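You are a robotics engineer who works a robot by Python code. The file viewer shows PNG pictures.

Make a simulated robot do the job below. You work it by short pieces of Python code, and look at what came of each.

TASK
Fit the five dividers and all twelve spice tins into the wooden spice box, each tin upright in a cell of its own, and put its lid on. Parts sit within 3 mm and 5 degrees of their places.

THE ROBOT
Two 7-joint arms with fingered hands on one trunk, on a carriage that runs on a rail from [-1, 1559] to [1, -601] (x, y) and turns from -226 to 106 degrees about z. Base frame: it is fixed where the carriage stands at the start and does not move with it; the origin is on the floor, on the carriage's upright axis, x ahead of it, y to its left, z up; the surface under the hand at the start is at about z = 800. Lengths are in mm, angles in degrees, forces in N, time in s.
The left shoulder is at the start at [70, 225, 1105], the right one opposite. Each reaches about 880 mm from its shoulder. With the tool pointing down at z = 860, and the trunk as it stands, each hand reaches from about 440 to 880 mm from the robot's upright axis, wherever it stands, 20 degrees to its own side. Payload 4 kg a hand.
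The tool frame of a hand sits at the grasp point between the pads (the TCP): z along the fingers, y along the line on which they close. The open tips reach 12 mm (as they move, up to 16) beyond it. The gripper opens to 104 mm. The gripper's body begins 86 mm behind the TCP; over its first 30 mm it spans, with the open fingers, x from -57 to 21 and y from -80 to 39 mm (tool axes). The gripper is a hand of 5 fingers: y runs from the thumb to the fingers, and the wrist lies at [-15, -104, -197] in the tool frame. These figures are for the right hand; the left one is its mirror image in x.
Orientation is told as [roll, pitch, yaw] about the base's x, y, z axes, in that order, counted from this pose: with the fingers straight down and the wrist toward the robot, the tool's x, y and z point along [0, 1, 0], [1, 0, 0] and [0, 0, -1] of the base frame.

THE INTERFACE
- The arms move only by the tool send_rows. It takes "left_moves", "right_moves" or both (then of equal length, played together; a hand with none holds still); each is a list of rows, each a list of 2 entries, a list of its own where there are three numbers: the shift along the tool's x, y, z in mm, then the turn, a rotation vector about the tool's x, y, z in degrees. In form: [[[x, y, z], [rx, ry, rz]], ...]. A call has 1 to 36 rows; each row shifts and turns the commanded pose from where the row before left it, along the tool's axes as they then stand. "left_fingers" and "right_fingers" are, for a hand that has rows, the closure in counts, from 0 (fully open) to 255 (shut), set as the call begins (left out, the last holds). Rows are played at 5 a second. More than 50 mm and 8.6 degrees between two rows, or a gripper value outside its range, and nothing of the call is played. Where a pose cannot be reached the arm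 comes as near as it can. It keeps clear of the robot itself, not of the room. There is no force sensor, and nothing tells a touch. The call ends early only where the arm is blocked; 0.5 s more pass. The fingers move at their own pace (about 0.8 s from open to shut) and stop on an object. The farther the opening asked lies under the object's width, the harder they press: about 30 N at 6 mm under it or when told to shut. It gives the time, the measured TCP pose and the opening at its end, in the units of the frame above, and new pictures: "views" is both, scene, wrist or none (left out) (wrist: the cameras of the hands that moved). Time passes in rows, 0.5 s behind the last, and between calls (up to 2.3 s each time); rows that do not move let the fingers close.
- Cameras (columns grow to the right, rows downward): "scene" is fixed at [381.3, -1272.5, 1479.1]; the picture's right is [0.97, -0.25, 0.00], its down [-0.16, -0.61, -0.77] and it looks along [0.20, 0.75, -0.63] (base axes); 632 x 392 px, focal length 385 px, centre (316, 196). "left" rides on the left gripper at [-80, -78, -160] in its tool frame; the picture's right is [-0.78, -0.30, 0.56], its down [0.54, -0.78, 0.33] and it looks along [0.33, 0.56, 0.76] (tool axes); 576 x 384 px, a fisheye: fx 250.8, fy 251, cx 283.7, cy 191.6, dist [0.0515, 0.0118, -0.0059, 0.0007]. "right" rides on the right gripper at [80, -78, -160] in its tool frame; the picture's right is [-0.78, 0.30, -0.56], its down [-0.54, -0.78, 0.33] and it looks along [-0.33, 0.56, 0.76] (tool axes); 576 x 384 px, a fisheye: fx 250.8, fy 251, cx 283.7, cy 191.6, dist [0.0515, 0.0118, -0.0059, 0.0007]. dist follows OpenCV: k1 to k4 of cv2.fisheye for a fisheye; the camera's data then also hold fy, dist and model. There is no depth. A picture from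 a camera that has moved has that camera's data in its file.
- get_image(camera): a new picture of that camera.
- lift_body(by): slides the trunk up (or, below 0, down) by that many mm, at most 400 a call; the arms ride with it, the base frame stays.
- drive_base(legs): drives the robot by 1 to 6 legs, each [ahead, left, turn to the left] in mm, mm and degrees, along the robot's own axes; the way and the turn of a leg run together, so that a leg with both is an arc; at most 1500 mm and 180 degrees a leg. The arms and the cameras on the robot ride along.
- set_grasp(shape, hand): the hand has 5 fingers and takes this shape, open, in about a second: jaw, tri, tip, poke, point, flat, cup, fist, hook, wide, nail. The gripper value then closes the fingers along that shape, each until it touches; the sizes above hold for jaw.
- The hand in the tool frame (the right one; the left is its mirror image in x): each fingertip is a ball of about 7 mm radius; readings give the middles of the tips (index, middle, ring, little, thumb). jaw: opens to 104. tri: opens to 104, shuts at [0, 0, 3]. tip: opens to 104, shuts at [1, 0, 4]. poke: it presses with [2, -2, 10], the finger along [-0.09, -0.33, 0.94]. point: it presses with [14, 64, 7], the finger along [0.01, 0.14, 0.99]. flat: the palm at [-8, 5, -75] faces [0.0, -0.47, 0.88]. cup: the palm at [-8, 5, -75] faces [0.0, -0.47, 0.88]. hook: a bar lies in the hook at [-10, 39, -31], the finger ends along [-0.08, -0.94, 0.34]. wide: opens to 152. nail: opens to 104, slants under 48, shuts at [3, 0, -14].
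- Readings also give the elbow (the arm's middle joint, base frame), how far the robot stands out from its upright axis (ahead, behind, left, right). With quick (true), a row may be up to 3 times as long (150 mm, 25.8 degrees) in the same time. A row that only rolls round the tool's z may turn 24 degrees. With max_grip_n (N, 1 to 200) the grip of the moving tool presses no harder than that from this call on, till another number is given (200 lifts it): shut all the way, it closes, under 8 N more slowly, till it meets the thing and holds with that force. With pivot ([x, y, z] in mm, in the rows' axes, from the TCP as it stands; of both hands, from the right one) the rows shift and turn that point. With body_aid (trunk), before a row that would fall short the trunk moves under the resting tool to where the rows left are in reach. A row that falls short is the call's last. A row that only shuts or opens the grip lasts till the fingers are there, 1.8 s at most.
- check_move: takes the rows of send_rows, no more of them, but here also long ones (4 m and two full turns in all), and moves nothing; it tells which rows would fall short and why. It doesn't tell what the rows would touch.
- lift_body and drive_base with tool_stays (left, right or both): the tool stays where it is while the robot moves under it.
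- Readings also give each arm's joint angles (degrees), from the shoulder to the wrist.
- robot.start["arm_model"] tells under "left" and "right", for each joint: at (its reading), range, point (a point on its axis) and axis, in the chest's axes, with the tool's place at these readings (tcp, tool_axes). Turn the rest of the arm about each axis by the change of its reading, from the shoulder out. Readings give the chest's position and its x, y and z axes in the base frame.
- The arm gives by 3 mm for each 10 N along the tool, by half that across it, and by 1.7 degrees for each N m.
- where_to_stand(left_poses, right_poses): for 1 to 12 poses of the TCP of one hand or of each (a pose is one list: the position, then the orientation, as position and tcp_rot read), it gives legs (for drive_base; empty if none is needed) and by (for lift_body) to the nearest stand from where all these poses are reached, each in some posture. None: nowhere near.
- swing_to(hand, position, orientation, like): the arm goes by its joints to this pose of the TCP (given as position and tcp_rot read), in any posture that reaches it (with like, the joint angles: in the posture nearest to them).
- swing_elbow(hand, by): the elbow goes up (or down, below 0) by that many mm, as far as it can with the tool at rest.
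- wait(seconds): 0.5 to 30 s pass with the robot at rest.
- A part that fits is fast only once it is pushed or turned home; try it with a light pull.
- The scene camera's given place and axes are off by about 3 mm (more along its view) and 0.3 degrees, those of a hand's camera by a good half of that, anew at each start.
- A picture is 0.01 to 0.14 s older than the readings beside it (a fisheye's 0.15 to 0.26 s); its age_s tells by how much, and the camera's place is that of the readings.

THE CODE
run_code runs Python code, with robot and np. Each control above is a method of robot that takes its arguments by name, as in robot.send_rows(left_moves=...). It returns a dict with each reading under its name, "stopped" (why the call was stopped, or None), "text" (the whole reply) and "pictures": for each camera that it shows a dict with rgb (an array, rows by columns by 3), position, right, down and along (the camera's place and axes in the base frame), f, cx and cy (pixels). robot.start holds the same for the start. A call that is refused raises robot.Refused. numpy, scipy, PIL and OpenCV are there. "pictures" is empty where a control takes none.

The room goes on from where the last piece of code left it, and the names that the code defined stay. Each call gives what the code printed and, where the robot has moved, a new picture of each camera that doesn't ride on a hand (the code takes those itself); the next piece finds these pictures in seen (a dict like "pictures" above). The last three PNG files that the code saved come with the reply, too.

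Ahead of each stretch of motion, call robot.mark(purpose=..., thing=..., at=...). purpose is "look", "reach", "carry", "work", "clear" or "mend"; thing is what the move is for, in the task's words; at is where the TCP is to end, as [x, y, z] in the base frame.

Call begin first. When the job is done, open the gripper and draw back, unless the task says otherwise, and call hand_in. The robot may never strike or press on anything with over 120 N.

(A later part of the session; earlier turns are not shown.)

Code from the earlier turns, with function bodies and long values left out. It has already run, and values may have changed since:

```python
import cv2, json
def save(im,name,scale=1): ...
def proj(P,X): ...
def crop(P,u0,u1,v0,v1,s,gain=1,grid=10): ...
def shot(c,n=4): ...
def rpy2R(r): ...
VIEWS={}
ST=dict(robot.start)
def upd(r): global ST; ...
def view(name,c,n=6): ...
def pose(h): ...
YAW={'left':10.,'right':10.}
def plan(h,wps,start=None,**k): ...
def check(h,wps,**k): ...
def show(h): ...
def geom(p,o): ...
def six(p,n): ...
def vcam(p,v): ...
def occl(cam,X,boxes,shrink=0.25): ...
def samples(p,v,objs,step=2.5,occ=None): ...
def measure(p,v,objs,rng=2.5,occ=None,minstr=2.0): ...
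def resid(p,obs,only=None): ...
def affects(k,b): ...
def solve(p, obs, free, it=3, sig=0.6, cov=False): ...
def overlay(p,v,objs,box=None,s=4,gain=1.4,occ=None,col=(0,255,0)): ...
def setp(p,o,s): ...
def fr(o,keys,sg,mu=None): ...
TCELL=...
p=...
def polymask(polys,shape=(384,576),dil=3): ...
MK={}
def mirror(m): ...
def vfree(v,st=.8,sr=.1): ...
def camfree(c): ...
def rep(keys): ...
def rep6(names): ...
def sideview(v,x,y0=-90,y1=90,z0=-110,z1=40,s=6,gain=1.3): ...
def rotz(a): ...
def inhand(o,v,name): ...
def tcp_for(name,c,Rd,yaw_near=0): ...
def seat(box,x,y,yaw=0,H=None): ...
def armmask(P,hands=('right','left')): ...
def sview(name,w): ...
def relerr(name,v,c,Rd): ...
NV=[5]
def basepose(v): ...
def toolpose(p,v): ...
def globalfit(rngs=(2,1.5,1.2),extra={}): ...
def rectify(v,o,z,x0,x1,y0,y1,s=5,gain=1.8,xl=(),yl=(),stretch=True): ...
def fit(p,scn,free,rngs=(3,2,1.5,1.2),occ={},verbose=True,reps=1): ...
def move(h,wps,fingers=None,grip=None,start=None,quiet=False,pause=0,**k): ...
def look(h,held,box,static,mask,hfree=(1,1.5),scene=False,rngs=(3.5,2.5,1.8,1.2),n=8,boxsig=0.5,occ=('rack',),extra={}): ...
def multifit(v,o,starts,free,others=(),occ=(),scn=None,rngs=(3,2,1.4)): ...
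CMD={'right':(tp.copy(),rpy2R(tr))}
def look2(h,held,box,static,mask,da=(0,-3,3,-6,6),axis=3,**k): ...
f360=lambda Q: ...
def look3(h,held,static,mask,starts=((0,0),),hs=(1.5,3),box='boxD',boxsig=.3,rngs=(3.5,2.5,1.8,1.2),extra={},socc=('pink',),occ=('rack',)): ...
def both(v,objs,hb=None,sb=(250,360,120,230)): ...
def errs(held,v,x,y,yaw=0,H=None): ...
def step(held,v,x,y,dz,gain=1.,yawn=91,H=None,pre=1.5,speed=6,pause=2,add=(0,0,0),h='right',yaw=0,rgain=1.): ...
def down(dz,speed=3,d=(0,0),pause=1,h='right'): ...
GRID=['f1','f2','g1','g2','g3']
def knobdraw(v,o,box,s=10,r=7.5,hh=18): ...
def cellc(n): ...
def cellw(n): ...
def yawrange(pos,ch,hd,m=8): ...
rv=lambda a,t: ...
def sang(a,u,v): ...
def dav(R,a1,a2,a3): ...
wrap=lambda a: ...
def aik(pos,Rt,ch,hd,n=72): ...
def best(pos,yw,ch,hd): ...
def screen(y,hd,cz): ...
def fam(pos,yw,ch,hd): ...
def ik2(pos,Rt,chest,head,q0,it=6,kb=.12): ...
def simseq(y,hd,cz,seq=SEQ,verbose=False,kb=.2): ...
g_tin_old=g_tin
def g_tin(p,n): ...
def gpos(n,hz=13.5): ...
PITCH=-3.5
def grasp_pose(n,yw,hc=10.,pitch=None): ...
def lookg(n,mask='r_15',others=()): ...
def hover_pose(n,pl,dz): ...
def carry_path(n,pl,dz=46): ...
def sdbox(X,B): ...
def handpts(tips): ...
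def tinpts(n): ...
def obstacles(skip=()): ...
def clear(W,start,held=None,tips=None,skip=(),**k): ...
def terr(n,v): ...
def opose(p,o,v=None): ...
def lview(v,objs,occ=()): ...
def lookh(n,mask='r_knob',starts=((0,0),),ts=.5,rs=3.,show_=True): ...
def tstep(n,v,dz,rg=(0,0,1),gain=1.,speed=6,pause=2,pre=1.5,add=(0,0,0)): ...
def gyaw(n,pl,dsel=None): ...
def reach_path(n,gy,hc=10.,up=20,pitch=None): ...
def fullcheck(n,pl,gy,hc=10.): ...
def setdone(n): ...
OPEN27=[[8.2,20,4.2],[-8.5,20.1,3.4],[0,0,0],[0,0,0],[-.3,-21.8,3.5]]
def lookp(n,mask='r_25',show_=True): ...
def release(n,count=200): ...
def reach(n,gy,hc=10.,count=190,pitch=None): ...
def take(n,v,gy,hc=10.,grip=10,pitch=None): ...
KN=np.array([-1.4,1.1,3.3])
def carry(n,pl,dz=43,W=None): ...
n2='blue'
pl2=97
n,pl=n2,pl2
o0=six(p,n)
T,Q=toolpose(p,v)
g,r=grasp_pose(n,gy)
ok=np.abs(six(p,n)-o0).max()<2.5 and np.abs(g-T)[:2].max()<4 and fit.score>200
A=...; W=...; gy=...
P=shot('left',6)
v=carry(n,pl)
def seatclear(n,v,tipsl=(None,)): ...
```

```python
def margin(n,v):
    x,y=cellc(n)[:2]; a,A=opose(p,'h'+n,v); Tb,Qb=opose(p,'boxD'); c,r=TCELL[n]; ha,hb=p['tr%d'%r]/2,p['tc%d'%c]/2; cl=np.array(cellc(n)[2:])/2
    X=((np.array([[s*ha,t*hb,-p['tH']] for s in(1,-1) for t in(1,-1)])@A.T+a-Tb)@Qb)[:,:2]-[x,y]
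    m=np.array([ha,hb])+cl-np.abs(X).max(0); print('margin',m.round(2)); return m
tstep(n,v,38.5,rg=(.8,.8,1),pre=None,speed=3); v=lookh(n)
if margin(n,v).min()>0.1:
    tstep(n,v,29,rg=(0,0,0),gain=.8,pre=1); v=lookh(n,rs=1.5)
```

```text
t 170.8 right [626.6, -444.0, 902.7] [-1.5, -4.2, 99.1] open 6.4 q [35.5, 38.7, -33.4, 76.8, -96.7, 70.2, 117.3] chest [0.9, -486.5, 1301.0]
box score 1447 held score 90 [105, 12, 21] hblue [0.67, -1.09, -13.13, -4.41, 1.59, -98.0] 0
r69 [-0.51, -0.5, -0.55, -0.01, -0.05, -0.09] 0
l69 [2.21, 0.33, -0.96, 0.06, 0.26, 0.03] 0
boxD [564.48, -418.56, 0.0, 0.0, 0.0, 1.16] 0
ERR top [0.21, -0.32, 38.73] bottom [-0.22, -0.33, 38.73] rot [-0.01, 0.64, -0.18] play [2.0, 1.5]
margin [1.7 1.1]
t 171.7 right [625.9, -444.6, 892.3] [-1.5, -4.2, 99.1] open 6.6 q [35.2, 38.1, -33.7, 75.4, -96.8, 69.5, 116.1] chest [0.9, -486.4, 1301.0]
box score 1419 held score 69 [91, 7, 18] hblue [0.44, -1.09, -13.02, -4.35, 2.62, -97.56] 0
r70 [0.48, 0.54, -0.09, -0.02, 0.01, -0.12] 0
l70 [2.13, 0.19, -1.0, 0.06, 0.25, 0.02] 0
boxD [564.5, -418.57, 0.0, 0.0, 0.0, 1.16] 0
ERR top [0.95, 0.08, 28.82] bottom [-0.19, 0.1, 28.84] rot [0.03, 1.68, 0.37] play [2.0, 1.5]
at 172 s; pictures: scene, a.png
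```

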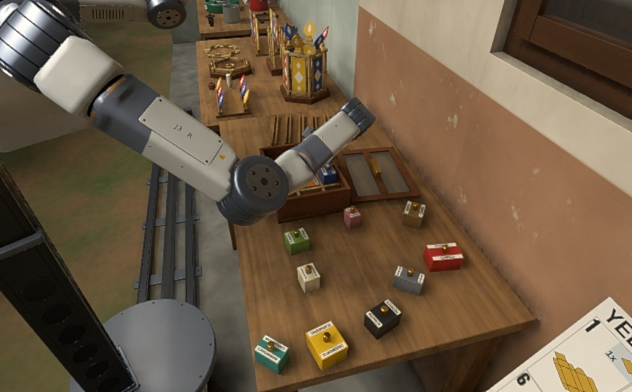

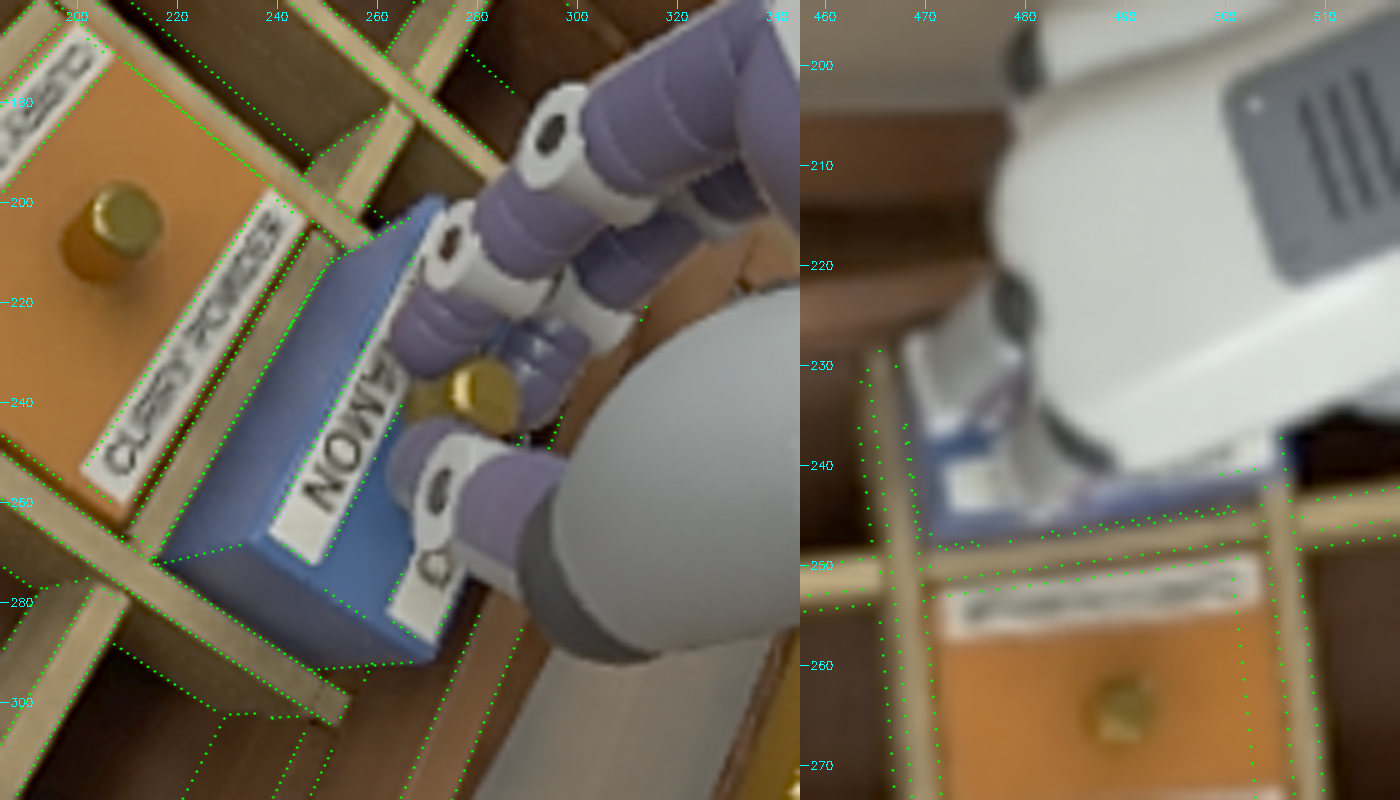

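```python
down(28.5,10,d=(-.4,0),pause=2)
v=lookh(n,rs=1.)
CMD['right']=toolpose(p,v)
GRIP=[[8.7,7.5,3.8],[-9,8.8,4.],[0,0,0],[0,0,0],[0,-11.2,1.8]]
OPEN17=[[8.4,14.3,4.1],[-8.6,14.8,3.8],[0,0,0],[0,0,0],[0,-16.3,2.8]]
def wallclear(n,pl,tips,hc=10,dz=0,pitch=None):
    r=[0,PITCH if pitch is None else pitch,pl]; Q=rpy2R(r); T=cellw(n)+[0,0,hc+dz]-Q@KN; hp=handpts(tips); c,Rd=opose(p,'boxD'); X=(hp[:,:3]@Q.T+T-c)@Rd
    return min((sdbox(X,B)-hp[:,3]).min() for B in np.array(geom(p,'boxD')[1]))
for nn,pls in [('cream',range(105,150,5)),('teal',range(55,115,5)),('teal',range(-100,-50,10)),('green',range(20,75,5)),('brown',range(20,90,10)),('yellow',range(30,100,10)),('black',range(0,80,10))]:
    print(nn,[(a,round(wallclear(nn,a,GRIP),1),round(wallclear(nn,a,OPEN17),1)) for a in pls].__repr__().replace('np.float64',''))
```

```text
t 173.0 right [624.4, -444.6, 864.9] [-1.5, -4.2, 99.1] open 6.7 q [34.1, 36.6, -34.2, 71.8, -96.9, 67.5, 112.7] chest [0.6, -486.5, 1301.0]
box score 1479 held score 31 [44, 4, 2] hblue [0.15, -1.09, -13.04, -4.8, 2.8, -96.79] 0
r71 [0.93, 0.29, -0.61, -0.04, 0.02, -0.07] 0
l71 [2.39, 0.56, -1.14, 0.04, 0.26, 0.06] 0
boxD [564.48, -418.55, 0.0, 0.0, 0.0, 1.17] 0
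ERR top [-0.02, -0.14, 1.33] bottom [-1.23, -0.45, 1.35] rot [-0.41, 1.8, 1.16] play [2.0, 1.5]
cream [(105, (-1.9), (-6.7)), (110, (-1.6), (-6.2)), (115, (-1.1), (-5.5)), (120, (-0.4), (-4.6)), (125, (0.4), (-3.8)), (130, (1.3), (-2.7)), (135, (2.1), (-1.6)), (140, (0.8), (-3.1)), (145, (-0.4), (-4.4))]
teal [(55, (-3.9), (-6.4)), (60, (-2.5), (-4.5)), (65, (-0.9), (-2.8)), (70, (0.9), (-1.1)), (75, (2.7), (-2.5)), (80, (1.7), (-3.6)), (85, (0.8), (-4.4)), (90, (0.0), (-4.9)), (95, (-0.6), (-5.2)), (100, (-1.0), (-5.3)), (105, (-1.2), (-5.4)), (110, (-1.1), (-5.3))]
teal [(-100, (3.2), (-1.8)), (-90, (2.6), (-2.5)), (-80, (2.6), (-2.4)), (-70, (3.3), (-1.6)), (-60, (2.3), (-0.5))]
green [(20, (0.7), (-4.0)), (25, (1.2), (-3.4)), (30, (1.9), (-2.6)), (35, (2.8), (-1.6)), (40, (3.8), (-0.4)), (45, (4.9), (1.0)), (50, (3.5), (-0.5)), (55, (2.3), (-1.9)), (60, (1.2), (-3.2)), (65, (0.3), (-4.2)), (70, (-0.5), (-4.9))]
brown [(20, (0.7), (-4.0)), (30, (1.9), (-2.6)), (40, (3.8), (-0.4)), (50, (6.2), (2.6)), (60, (6.9), (2.3)), (70, (3.9), (-1.1)), (80, (1.7), (-3.6))]
yellow [(30, (10.7), (7.7)), (40, (9.7), (5.7)), (50, (9.1), (4.3)), (60, (6.9), (2.3)), (70, (3.9), (-1.1)), (80, (1.7), (-3.6)), (90, (0.0), (-4.9))]
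black [(0, (12.2), (12.5)), (10, (13.3), (13.5)), (20, (13.3), (11.4)), (30, (9.7), (7.0)), (40, (6.4), (3.0)), (50, (3.5), (-0.5)), (60, (1.2), (-3.2)), (70, (-0.5), (-4.9))]
at 173 s; pictures: scene, a.png
```

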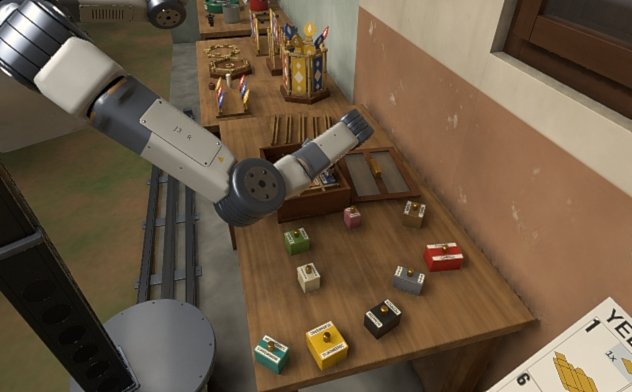

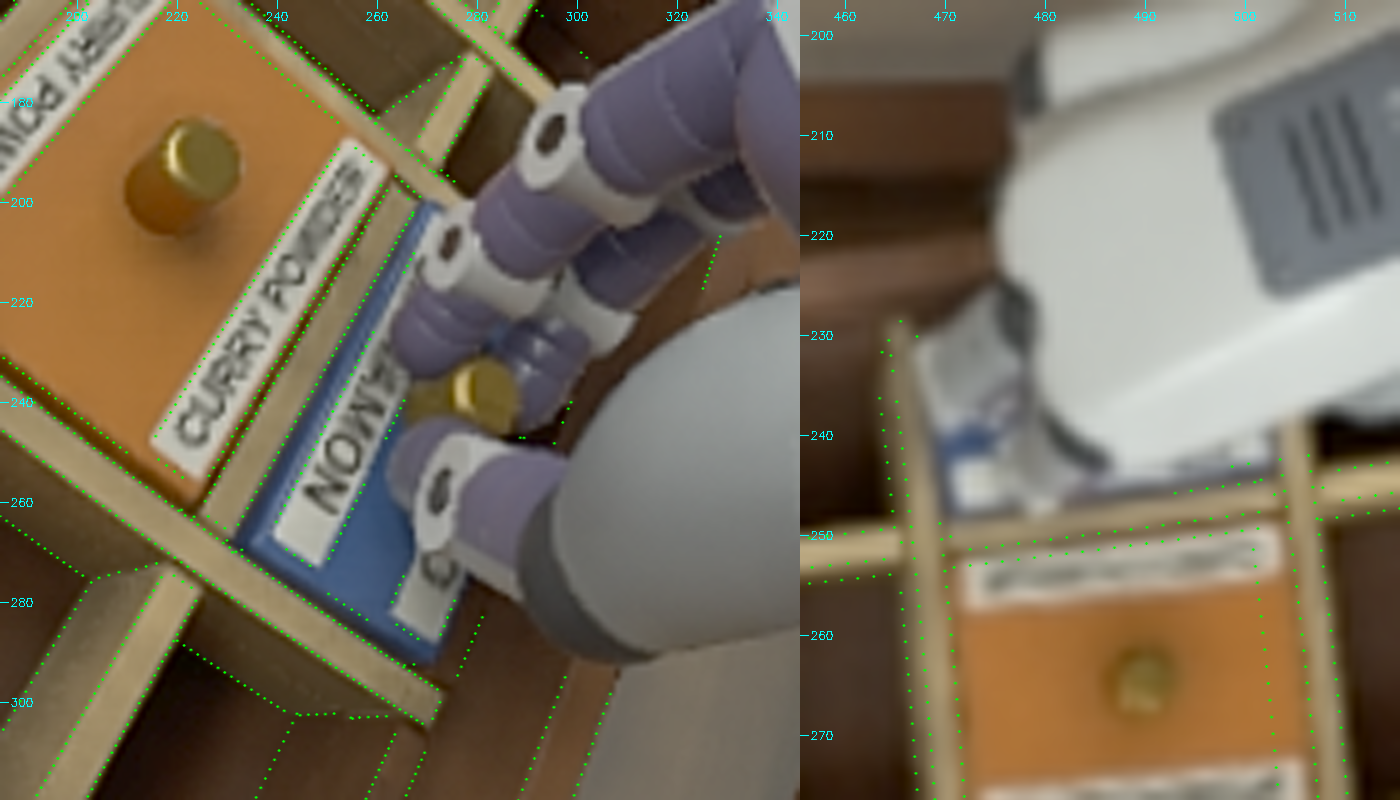

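```python
OPEN14=[[8.2,12.8,4.1],[-8.5,13.2,3.8],[0,0,0],[0,0,0],[0,-14.8,2.7]]
for nn,a in[('cream',135),('cream',136),('teal',73),('teal',75),('green',46)]:
    print(nn,a,[[round(float(wallclear(nn,a,t,hc,dz)),1) for t in(GRIP,OPEN14)] for hc,dz in[(10,0),(11.5,0),(11.5,2),(11.5,4)]])
n2='cream'; pl2=136; gy=gyaw(n2,pl2); W=reach_path(n2,gy,11.5); fullcheck(n2,pl2,gy); clear(W,CMD['right'],tips=OPEN27,blend=15,skip=[n])
```

```text
cream 135 [[2.1, -0.6], [2.8, 0.1], [3.7, 1.0], [4.6, 1.9]]
cream 136 [[1.8, -0.9], [2.6, -0.1], [3.4, 0.7], [4.4, 1.6]]
teal 73 [[2.0, -0.6], [2.4, 0.0], [2.7, 1.0], [3.1, 1.6]]
teal 75 [[2.7, -1.1], [3.2, -0.5], [3.4, 0.4], [3.8, 1.1]]
green 46 [[4.6, 1.9], [5.2, 2.4], [6.1, 3.4], [7.0, 4.3]]
19 rows: every row is in reach
right fingertips at the last pose, as now bent (base frame): [[616.0, -508.0, 861.0], [628.0, -495.0, 860.0], [651.0, -495.0, 929.0], [660.0, -487.0, 934.0], [636.0, -515.0, 861.0]]
hand {'boxD': np.float64(13.4), 'f2': np.float64(10.2), 'g3': np.float64(12.2), 'sorange': np.float64(12.8), 'cream': np.float64(11.4)} tin {}
at 173 s; pictures: scene
```

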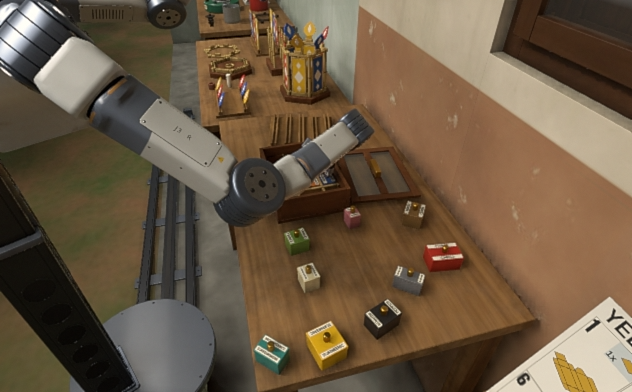

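```python
def nexttin(prev,n,pl,dsel=None,hc=10.,rel=195,grip=8,dz=43):
    gy=gyaw(n,pl,dsel); release(prev,rel); o0=six(p,n)
    if rel>196:
        W=reach_path(n,gy,hc); robot.mark(purpose='reach',thing=n+' spice tin',at=grasp_pose(n,gy,hc)[0].round(1).tolist())
        rows=plan('right',W,start=CMD['right'],blend=15)+[[[0,0,0],[0,0,0]]]*2
        z=np.cumsum([-r[0][2] for r in rows]); k=int(np.argmax(z>45))+1
        upd(robot.send_rows(right_moves=rows[:k],views='none')); upd(robot.send_rows(right_moves=rows[k:],right_fingers=195,views='none')); show('right')
        YAW['right']=gy; CMD['right']=(W[-1][0],rpy2R(W[-1][1]))
    else: reach(n,gy,hc,count=195)
    v=lookp(n,show_=False); T,Q=toolpose(p,v); g,r=grasp_pose(n,gy,hc); print('off',(g-T).round(1))
    A=overlay(p,v,[n,'boxD'],(200,340,170,320),4,1.3)
    if np.abs(six(p,n)-o0).max()<2.5 and np.abs(g-T)[:2].max()<4 and fit.score>150 and not ST.get('stopped'):
        gy=gyaw(n,pl,dsel); v=take(n,v,gy,hc,grip=grip); A=np.concatenate([A,overlay(p,v,[n,'boxD'],(200,340,170,320),4,1.3)],1)
        W=carry_path(n,pl,dz); clear(W,CMD['right'],n,blend=18); check('right',W,start=CMD['right'],blend=18)
    else: print('NOT TAKEN')
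    P=shot('left',6); B=crop(P,400,576,190,340,4,1.4); save(np.concatenate([A,B[:,:560]],1),'a.png'); return v
v=nexttin(n,n2,135,hc=11); n,pl=n2,135
```

```text
t 174.3 right [624.6, -443.3, 865.5] [-1.6, -4.2, 99.1] open 29.5 q [34.1, 36.6, -34.2, 72.0, -96.9, 67.5, 112.8] chest [0.6, -486.3, 1297.9]
[[8.5, 19.2, 3.7], [-9.0, 19.4, 2.7], [-25.1, -6.6, -56.9], [-36.1, -8.0, -63.6], [0.4, -22.8, 3.5]]
t 177.7 right [503.1, -751.6, 872.0] [-0.1, -3.6, 142.9] open 26.9 q [5.6, 70.1, -24.7, 82.0, -72.4, 90.3, 57.4] chest [1.1, -486.5, 1298.2]
r72 [-0.17, -1.74, 0.19, 0.19, -0.06, -0.11] 0
cream [502.12, -750.27, 0.0, 0.0, 0.0, 7.82] 0
score 249
off [ -0.7   1.5 -18.8]
t 180.6 right [503.9, -750.5, 852.6] [-0.1, -3.6, 141.8] open 6.7 q [5.1, 67.8, -24.2, 80.0, -74.2, 89.7, 57.0] chest [1.1, -488.2, 1298.0]
[[8.3, 8.9, 3.0], [-9.1, 10.6, 4.5], [-25.1, -7.9, -60.2], [-35.9, -8.2, -66.4], [0.1, -9.7, 2.7]]
r73 [-1.12, -0.75, -0.39, 0.06, 0.16, -0.07] 0
cream [498.87, -751.1, 0.0, -0.0, -0.03, 7.04] 0
hcream [1.82, 1.57, -13.58, -2.68, -2.67, -134.58] 0
hand {} tin {'g3': np.float64(6.9), 'sorange': np.float64(14.3), 'sblue': np.float64(10.4), 'boxD': np.float64(6.4), 'f2': np.float64(7.3)}
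13 rows: every row is in reach
right fingertips at the last pose, as now bent (base frame): [[618.0, -506.0, 903.0], [629.0, -493.0, 902.0], [656.0, -496.0, 965.0], [664.0, -489.0, 971.0], [637.0, -513.0, 902.0]]
at 181 s; pictures: scene, a.png
```

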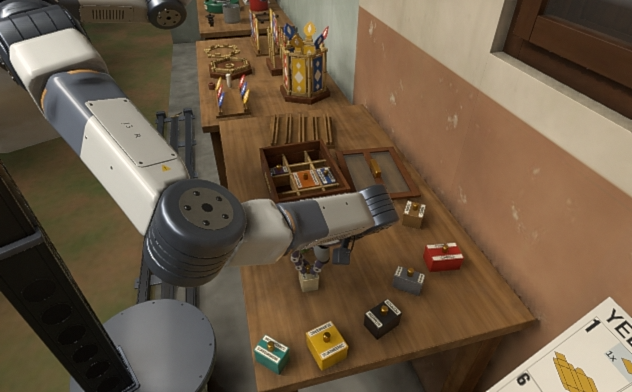

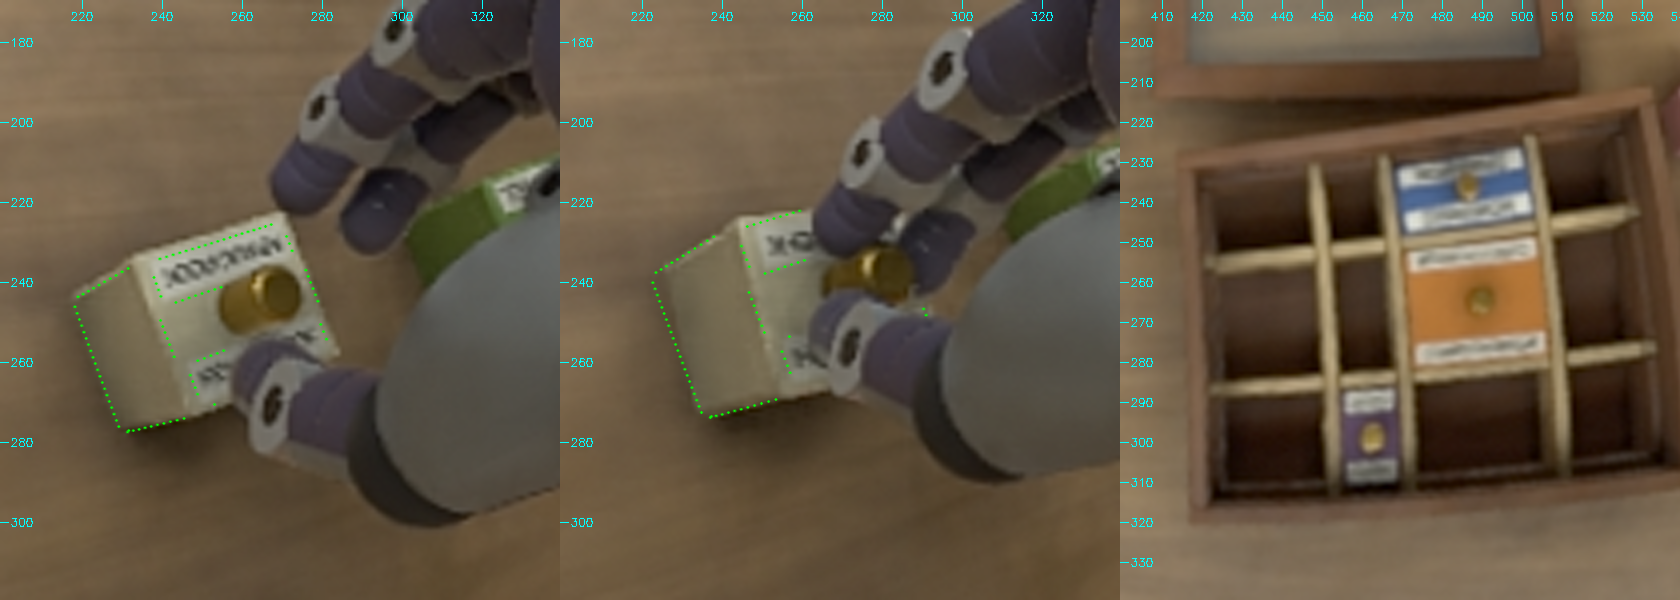

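```python
g_tin_lab=g_tin
NOLAB={'cream'}
def g_tin(p,n):
    if n in NOLAB:
        E,B=g_tin_old(p,n); return E,g_tin_lab(p,n)[1]
    return g_tin_lab(p,n)
setp(p,'cream',[502,-750.2,0,0,0,8])
for vv in('r72','r73'):
    setp(p,vv,[0,-1,0,0,0,0])
    fit(p,{vv:['boxD','green','cream','lid'],'s'+vv[1:]:['cream']},{**vfree(vv,1.5,.15),**fr('cream','xy',.7),'cream.c':(None,1.5)},rngs=(2.5,2,1.3),reps=2); rep6([vv,'cream'])
    if vv=='r72': A=overlay(p,vv,['cream'],(210,300,205,290),7,1.2)
inhand('cream','r73','hcream')
save(np.concatenate([A,overlay(p,'r73',['cream'],(210,300,205,290),7,1.2)],1),'a.png')
save(overlay(p,'s73',['cream','green','teal','yellow','black'],(250,400,230,380),6,1.2),'b.png')
```

```text
median res 0.26 px, n=136, score 71 {'r72:boxD': (35, 0.22), 'r72:green': (6, 0.34), 'r72:cream': (62, 0.28), 's72:cream': (33, 0.24)}
r72 [0.4, -0.16, -0.76, 0.03, 0.0, 0.03] 0
cream [501.4, -749.95, 0.0, 0.0, 0.0, 8.57] 0
median res 0.40 px, n=150, score 60 {'r73:boxD': (70, 0.35), 'r73:green': (4, 0.46), 'r73:cream': (48, 0.4), 's73:cream': (28, 0.51)}
r73 [-0.43, -1.14, 0.85, -0.02, 0.0, -0.08] 0
cream [501.01, -749.54, 0.0, 0.0, 0.0, 4.12] 0
hcream [1.86, -0.85, -14.81, -2.45, -2.62, -137.5] 0
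at 181 s; pictures: a.png, b.png
```

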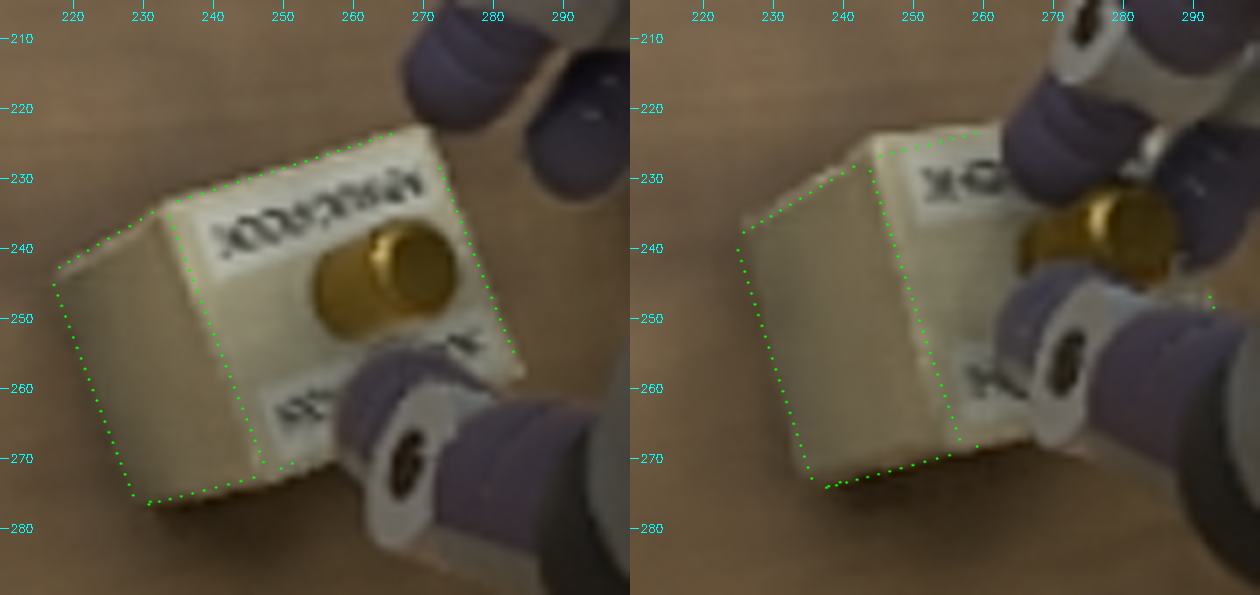

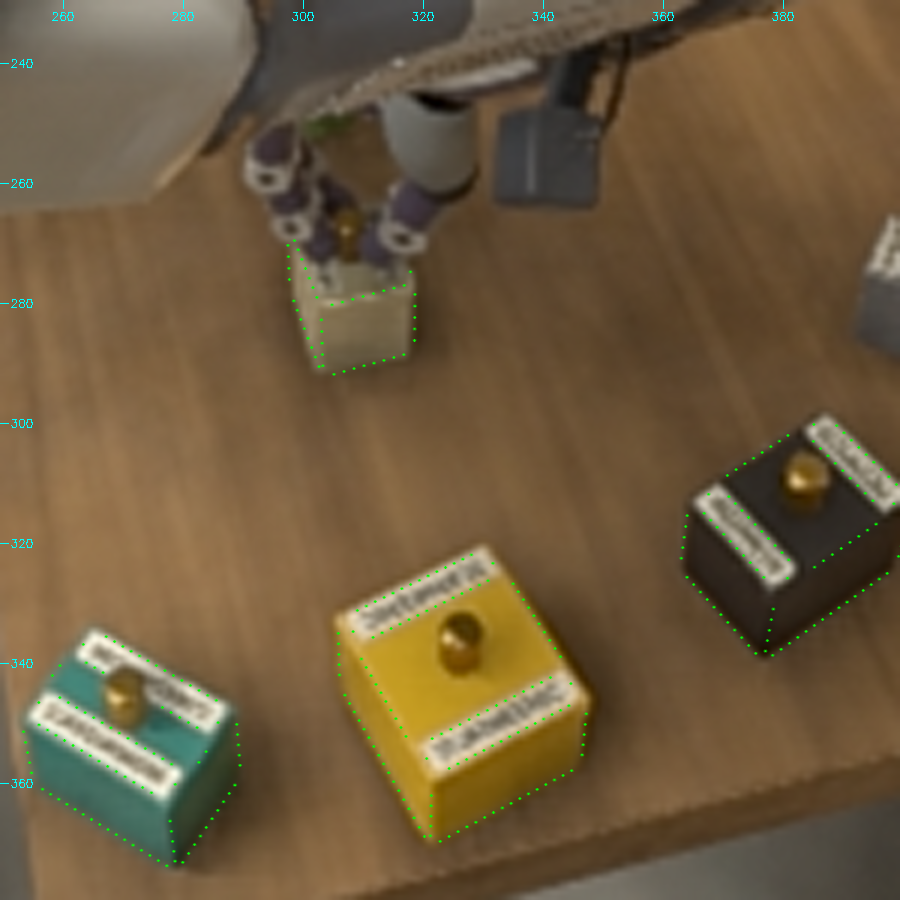

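```python
vv='r73'; NV[0]+=1; v='r%d'%NV[0]; P=view(v,'right',12); P['mask']=MK['r_knob']; s='s%d'%NV[0]; Ps=view(s,'scene',8); Ps['with']=v; Ps['mask']=armmask(Ps)
setp(p,v,six(p,vv)); fit(p,{v:['boxD','green','lid','pink','orange'][:4]},vfree(v,1.,.15),rngs=(2,1.3),reps=2); rep6([v])
res_=[]
for c0 in(8,4,0,-4,-8):
    setp(p,'cream',[501.2,-749.8,0,0,0,c0])
    fit(p,{v:['cream'],s:['cream']},{**fr('cream','xy',1.5),'cream.z':(0,.5),'cream.a':(0,2),'cream.b':(0,2),'cream.c':(None,5)},rngs=(2.5,2,1.3),reps=3,verbose=False); res_.append((fit.score,six(p,'cream'))); print(round(fit.score),six(p,'cream').round(1))
setp(p,'cream',max(res_,key=lambda r:r[0])[1]); inhand('cream',v,'hcream')
save(np.concatenate([crop(P,210,300,205,290,7,1.2),overlay(p,v,['cream'],(210,300,205,290),7,1.2)],1),'a.png')
save(np.concatenate([crop(Ps,285,335,250,300,12,1.2),overlay(p,s,['cream'],(285,335,250,300),12,1.2)],1),'b.png'); print(ST['right_fingertips'])
```

```text
median res 0.35 px, n=94, score 39 {'r74:boxD': (71, 0.4), 'r74:green': (3, 0.7), 'r74:pink': (20, 0.26)}
r74 [-0.17, -0.54, 0.4, 0.03, -0.02, -0.05] 0
43 [ 503.  -749.6   -0.2    1.4    1.    -0.3]
47 [ 501.1 -749.8   -0.     1.6   -1.9   -3.1]
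47 [ 501.1 -749.8   -0.     1.6   -1.9   -3.2]
46 [ 501.1 -749.8   -0.     1.6   -1.9   -3.3]
46 [ 501.2 -749.8   -0.     1.6   -1.9   -3.4]
hcream [1.49, -0.09, -14.34, -0.59, -4.82, -144.74] 0
[[8.3, 8.9, 3.0], [-9.1, 10.6, 4.5], [-25.1, -7.9, -60.2], [-35.9, -8.2, -66.4], [0.1, -9.7, 2.7]]
at 181 s; pictures: a.png, b.png
```

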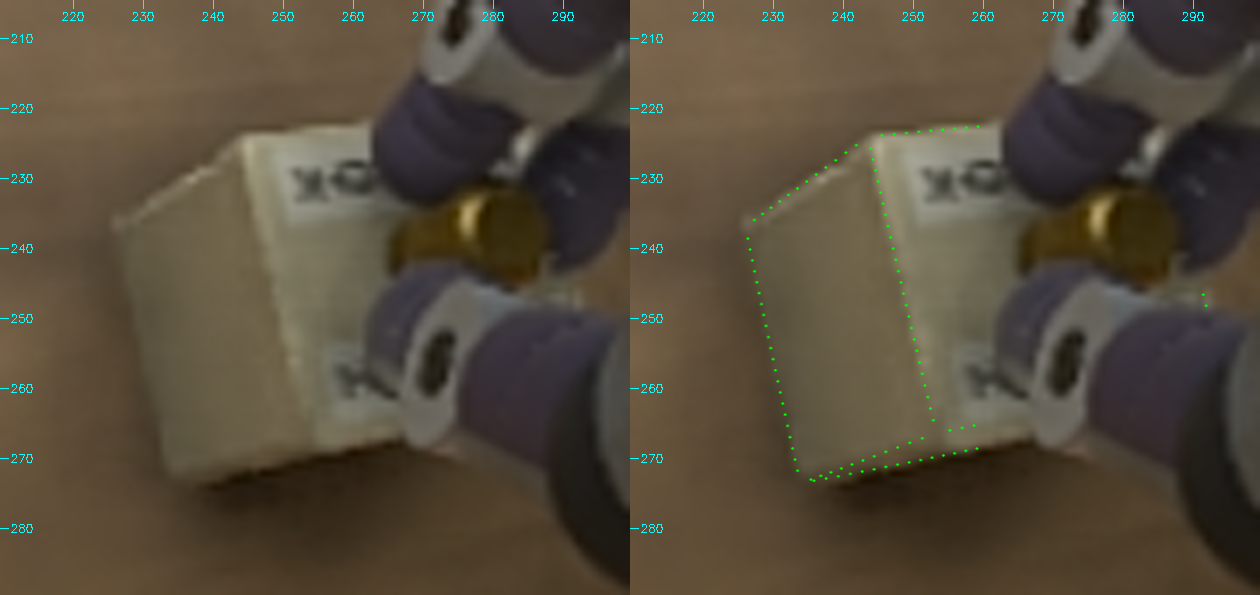

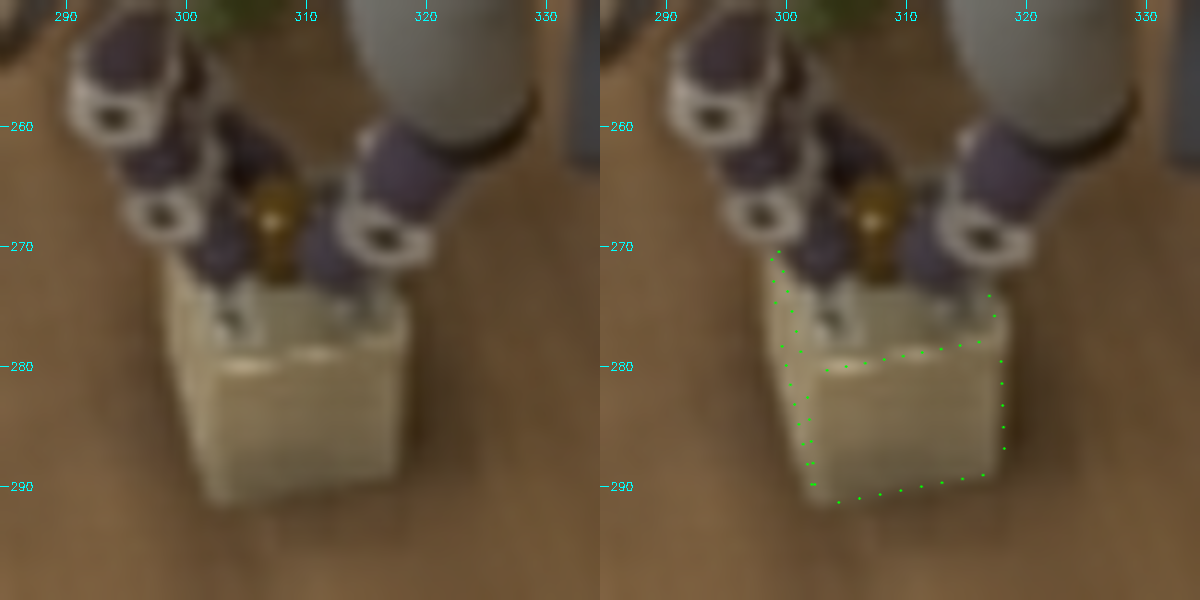

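```python
def handdraw(v,cv,box,s,gain=1.3,objs=()):
    C=vcam(p,cv); T,Q=toolpose(p,v); hp=handpts(ST['right_fingertips'])[:48]; im=overlay(p,cv,list(objs),box,s,gain) if objs else crop(VIEWS[cv],*box,s,gain); m=np.zeros(im.shape[:2],np.uint8)
    for grp in (hp[:16],hp[16:32],hp[32:48]):
        m[:]=0
        for X in grp:
            c=X[:3]@Q.T+T; d=c-C['position']; d/=np.linalg.norm(d); e1=np.cross(d,[0,0,1]); e1/=np.linalg.norm(e1); e2=np.cross(d,e1); a=np.linspace(0,2*np.pi,30)[:,None]
            u=proj(C,c+X[3]*(np.cos(a)*e1+np.sin(a)*e2)); cv2.fillPoly(m,[((u-[box[0],box[2]]+.5)*s).round().astype(np.int32)],1)
        cv2.drawContours(im,cv2.findContours(m,cv2.RETR_EXTERNAL,cv2.CHAIN_APPROX_NONE)[0],-1,(255,255,0),1)
    return im
save(np.concatenate([handdraw(v,s,(285,335,240,290),14),handdraw(v,v,(240,340,190,290),7)],1),'a.png')
tp,tr=hover_pose('cream',140,0); print(tp,tr)
```

```text
[ 630.7 -508.4  864.5] [  2.3  -4.3 145.8]
at 181 s; pictures: a.png
```

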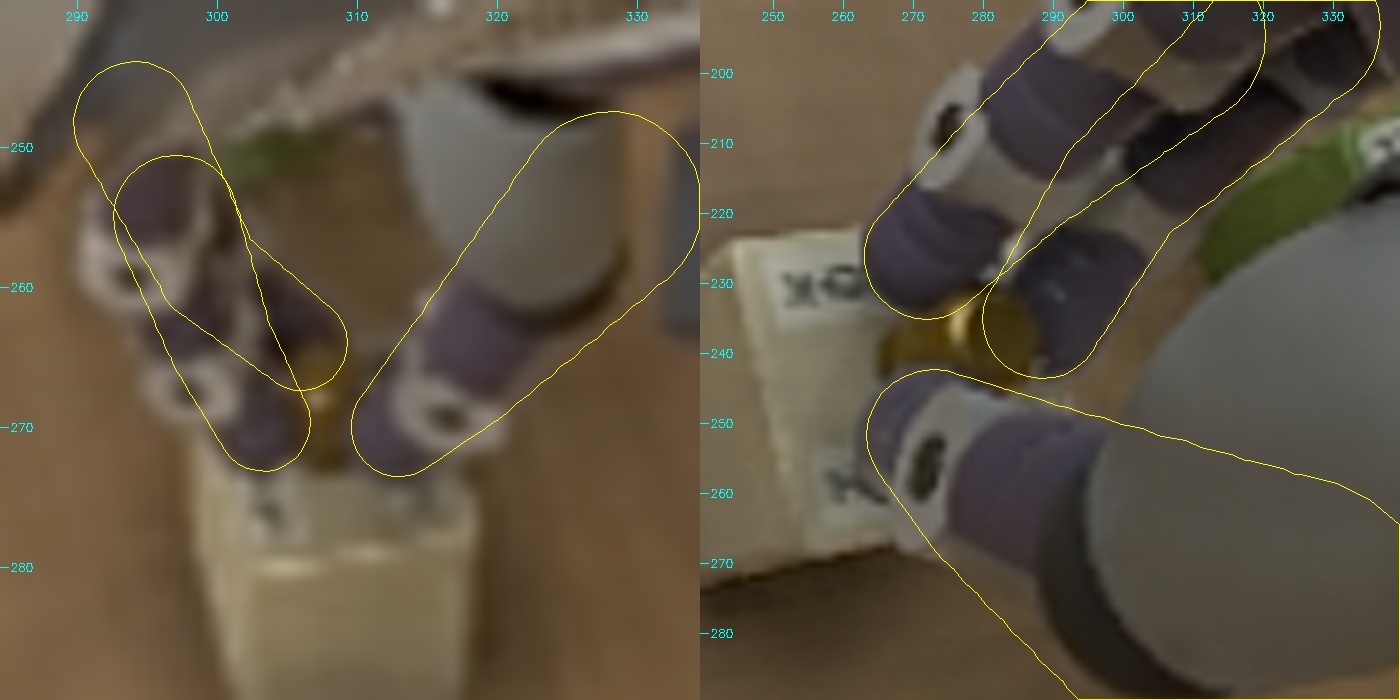

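```python
def handpts(tips):
    t=np.array(tips,float); S=[]
    def cap(a,b,r0,r1):
        for f in np.linspace(0,1,8): S.append(np.r_[a+(b-a)*f,r0+(r1-r0)*f])
    a=t[0];b=a+[0,12.5,-11.5];c=a+[0,25,-36]; cap(a,b,7,8.2);cap(b,c,7.7,9)
    a=t[1];b=a+[0,15.7,-8.5];c=a+[0,29,-35.5]; cap(a,b,7,8.2);cap(b,c,7.7,9)
    a=t[4];b=a+[0,-8.5,-14]; cap(a,b,7.3,9.5);cap(b,np.array([0,-33,-62.]),8.8,13)
    for x in(-25,-42): cap(np.array([x,24,-34.]),np.array([x,2,-44.]),10,10)
    return np.array(S)
save(np.concatenate([handdraw(v,s,(285,335,240,290),10),handdraw(v,v,(240,340,190,290),5)],1),'b.png')
for a in(135,140,145): print(a,[[round(float(wallclear('cream',a,t,11,dz)),1) for t in(GRIP,OPEN14)] for dz in(0,3,6,9)])
q=six(p,'hcream'); q[:5]=[1.6,-.6,-14.3,-1.4,-3.8]; q[5]=-143.5; setp(p,'hcream',q)
pl=145; W=carry_path(n,pl,44); clear(W,CMD['right'],n,blend=18); r=check('right',W,start=CMD['right'],blend=18)
if 'every row' in r['text']: v=carry(n,pl,W=W)
```

```text
135 [[1.8, -0.7], [2.2, -0.5], [3.3, 0.6], [4.9, 2.3]]
140 [[0.4, -2.3], [0.8, -2.0], [2.1, -0.8], [3.8, 1.0]]
145 [[-0.9, -3.8], [-0.4, -3.4], [1.0, -1.9], [2.8, -0.1]]
hand {} tin {'g3': np.float64(7.8), 'sorange': np.float64(14.6), 'sblue': np.float64(10.9), 'boxD': np.float64(6.6), 'f2': np.float64(8.2)}
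13 rows: every row is in reach
right fingertips at the last pose, as now bent (base frame): [[617.0, -509.0, 905.0], [626.0, -494.0, 904.0], [653.0, -492.0, 966.0], [661.0, -484.0, 972.0], [637.0, -513.0, 904.0]]
t 183.8 right [629.0, -508.5, 907.1] [1.4, -3.7, 144.7] open 5.7 q [53.2, 34.2, -46.5, 49.6, -88.0, 101.9, 69.7] chest [1.2, -488.2, 1298.3]
[[8.0, 7.2, 2.7], [-9.1, 10.6, 4.5], [-25.7, -3.9, -65.8], [-36.5, -5.8, -70.5], [0.1, -9.7, 2.7]]
box score 659 held score 47 [40, 19, 4] hcream [1.35, -0.48, -14.31, -1.62, -2.48, -141.58] 0
r75 [0.99, 0.03, -0.02, 0.04, -0.12, -0.16] 0
l75 [1.81, -0.28, -1.53, 0.0, 0.2, 0.07] 0
boxD [564.38, -418.53, 0.0, 0.0, 0.0, 1.16] 0
ERR top [0.07, 0.55, 42.7] bottom [-0.72, 0.27, 42.71] rot [-0.38, 1.18, 1.81] play [2.0, 1.9]
at 184 s; pictures: scene, b.png, a.png
```

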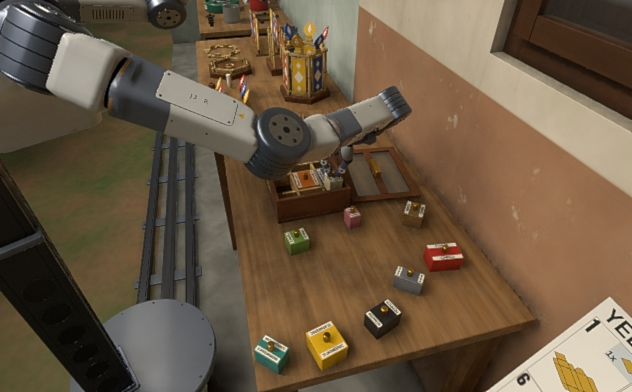

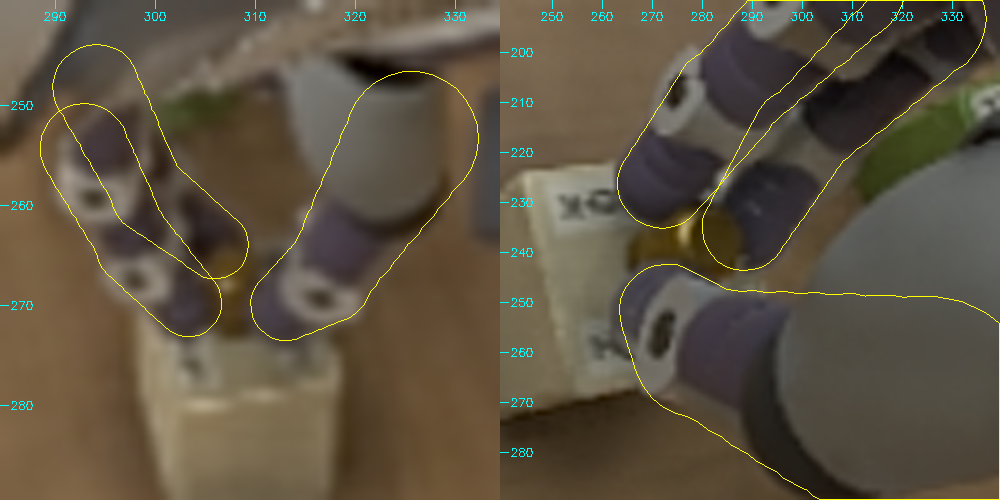

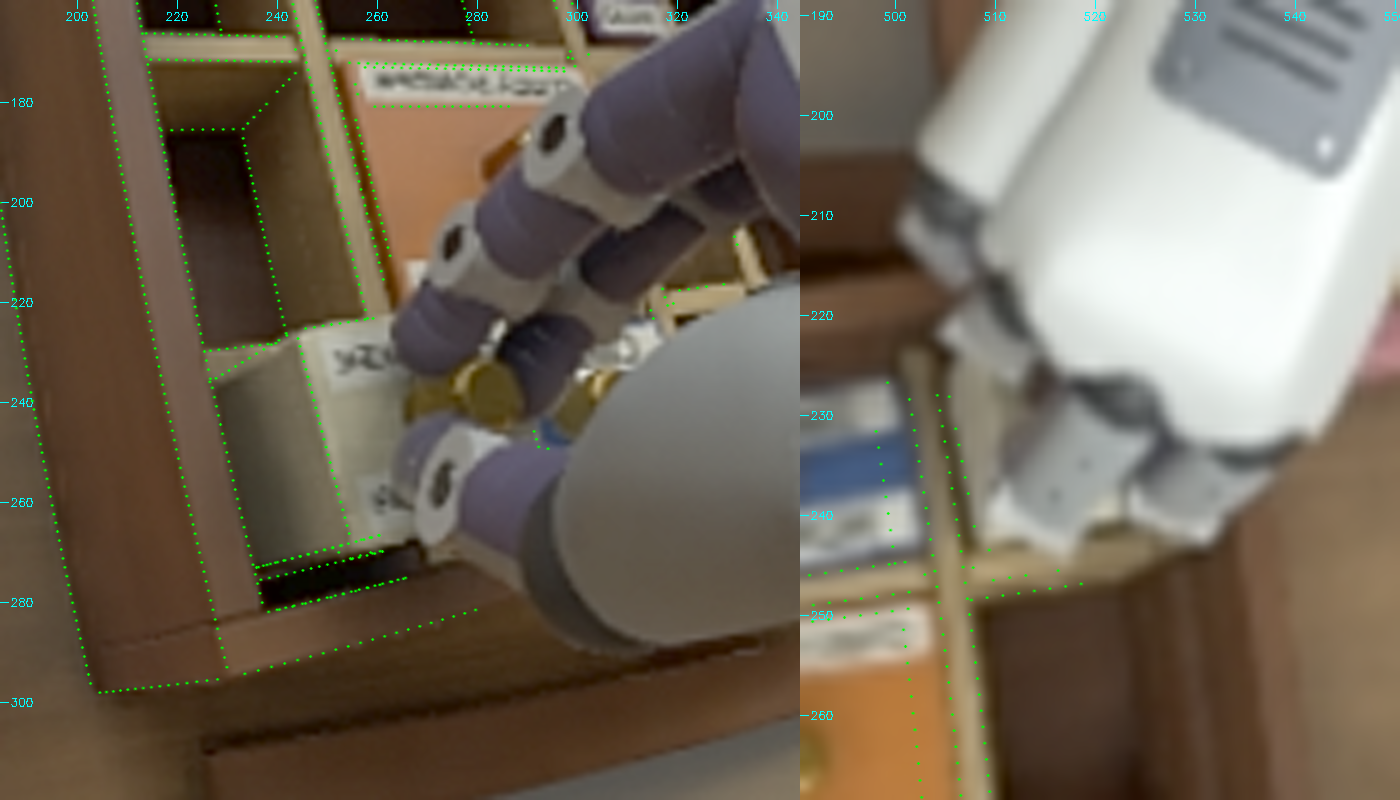

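```python
s='s'+v[1:]
def zoom(n,v,g=1.5,bx=(210,300,205,290)):
    s='s'+v[1:]; u=proj(vcam(p,s),opose(p,'h'+n,v)[0]-[0,0,15]).round().astype(int); sb_=(u[0]-22,u[0]+23,u[1]-21,u[1]+21)
    A=np.concatenate([crop(VIEWS[v],*bx,6,g),overlay(p,v,['h'+n],bx,6,g,occ=['boxD']+GRID)],1)
    B=np.concatenate([crop(VIEWS[s],*sb_,12,g),overlay(p,s,['h'+n,'boxD']+GRID,sb_,12,g)],1); save(np.concatenate([A,B],0),'a.png')
zoom(n,v); margin(n,v)
```

```text
margin [0.7 1.1]
at 184 s; pictures: a.png
```

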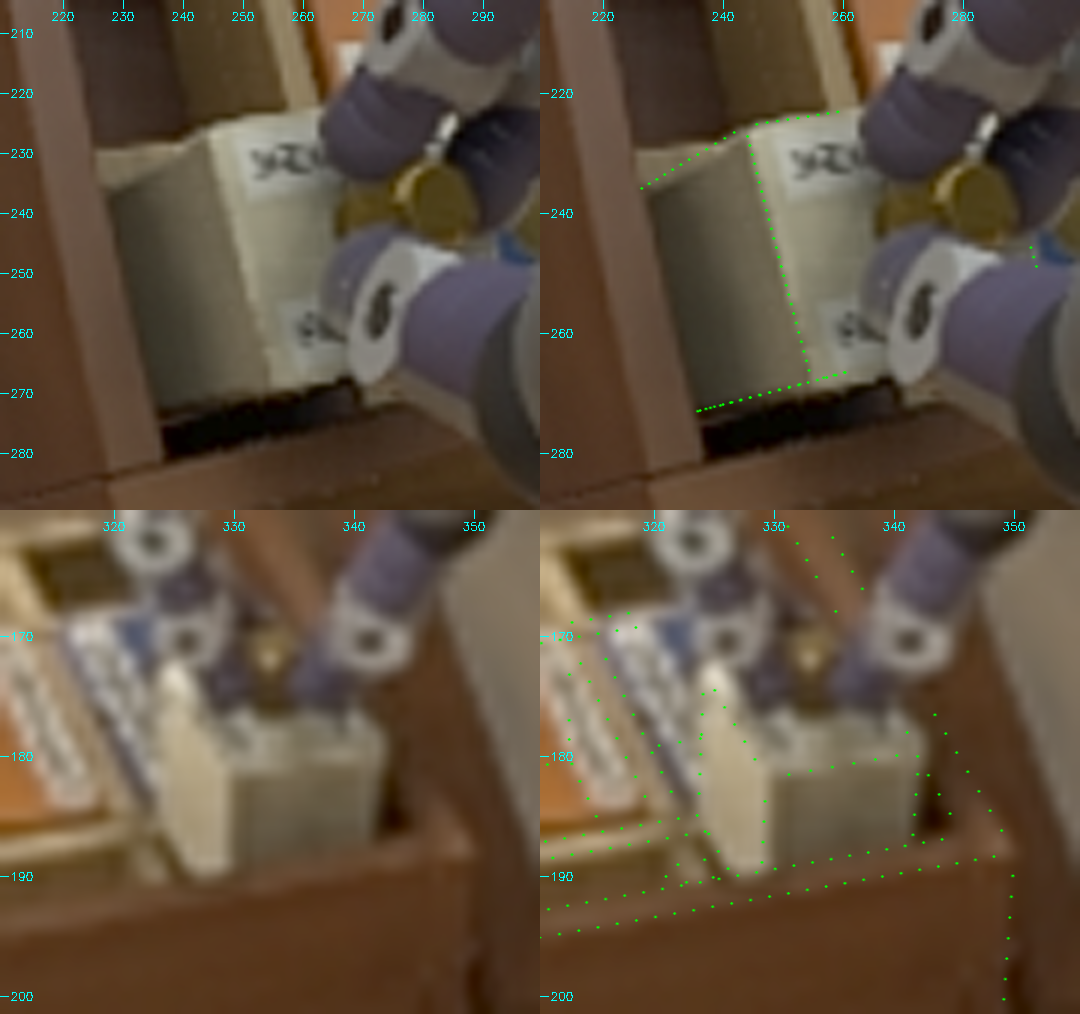

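```python
tstep(n,v,29,rg=(0,0,1),pre=3.5,speed=5,gain=.8)
v=lookh(n,rs=1.5)
def handclear(v,tips=None,d=(0,0,0)):
    T,Q=toolpose(p,v); hp=handpts(ST['right_fingertips'] if tips is None else tips); c,Rd=opose(p,'boxD'); X=(hp[:,:3]@Q.T+T+np.array(d)-c)@Rd
    return round(float(min((sdbox(X,B)-hp[:,3]).min() for B in np.array(geom(p,'boxD')[1]))),1)
top=terr(n,v)[0]
for dz in(0,3,5,7,9): print(dz,[handclear(v,t,(dx,0,dz-top[2])) for t in(None,OPEN14) for dx in(0,-1)])
```

```text
t 185.8 right [630.4, -507.2, 893.0] [1.4, -3.7, 143.0] open 5.7 q [52.4, 33.8, -46.6, 48.1, -88.2, 100.2, 69.4] chest [1.2, -488.2, 1298.3]
box score 681 held score 29 [32, 12, 1] hcream [1.56, -0.35, -14.28, -1.88, -2.79, -141.26] 0
r76 [-0.05, -1.49, 0.64, -0.01, -0.13, -0.1] 0
l76 [1.85, -0.65, -1.36, 0.05, 0.21, 0.07] 0
boxD [564.38, -418.51, 0.0, 0.0, 0.0, 1.15] 0
ERR top [0.31, 0.21, 29.75] bottom [-0.26, -0.26, 29.75] rot [-0.68, 0.85, 0.5] play [2.0, 1.9]
ERR top [0.31, 0.21, 29.75] bottom [-0.26, -0.26, 29.75] rot [-0.68, 0.85, 0.5] play [2.0, 1.9]
0 [-1.3, -0.3, -5.4, -4.4]
3 [-1.1, -0.1, -5.0, -4.1]
5 [-0.4, 0.5, -3.9, -3.1]
7 [0.7, 1.5, -2.7, -1.9]
9 [1.9, 2.7, -1.5, -0.7]
at 186 s; pictures: scene, a.png
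```

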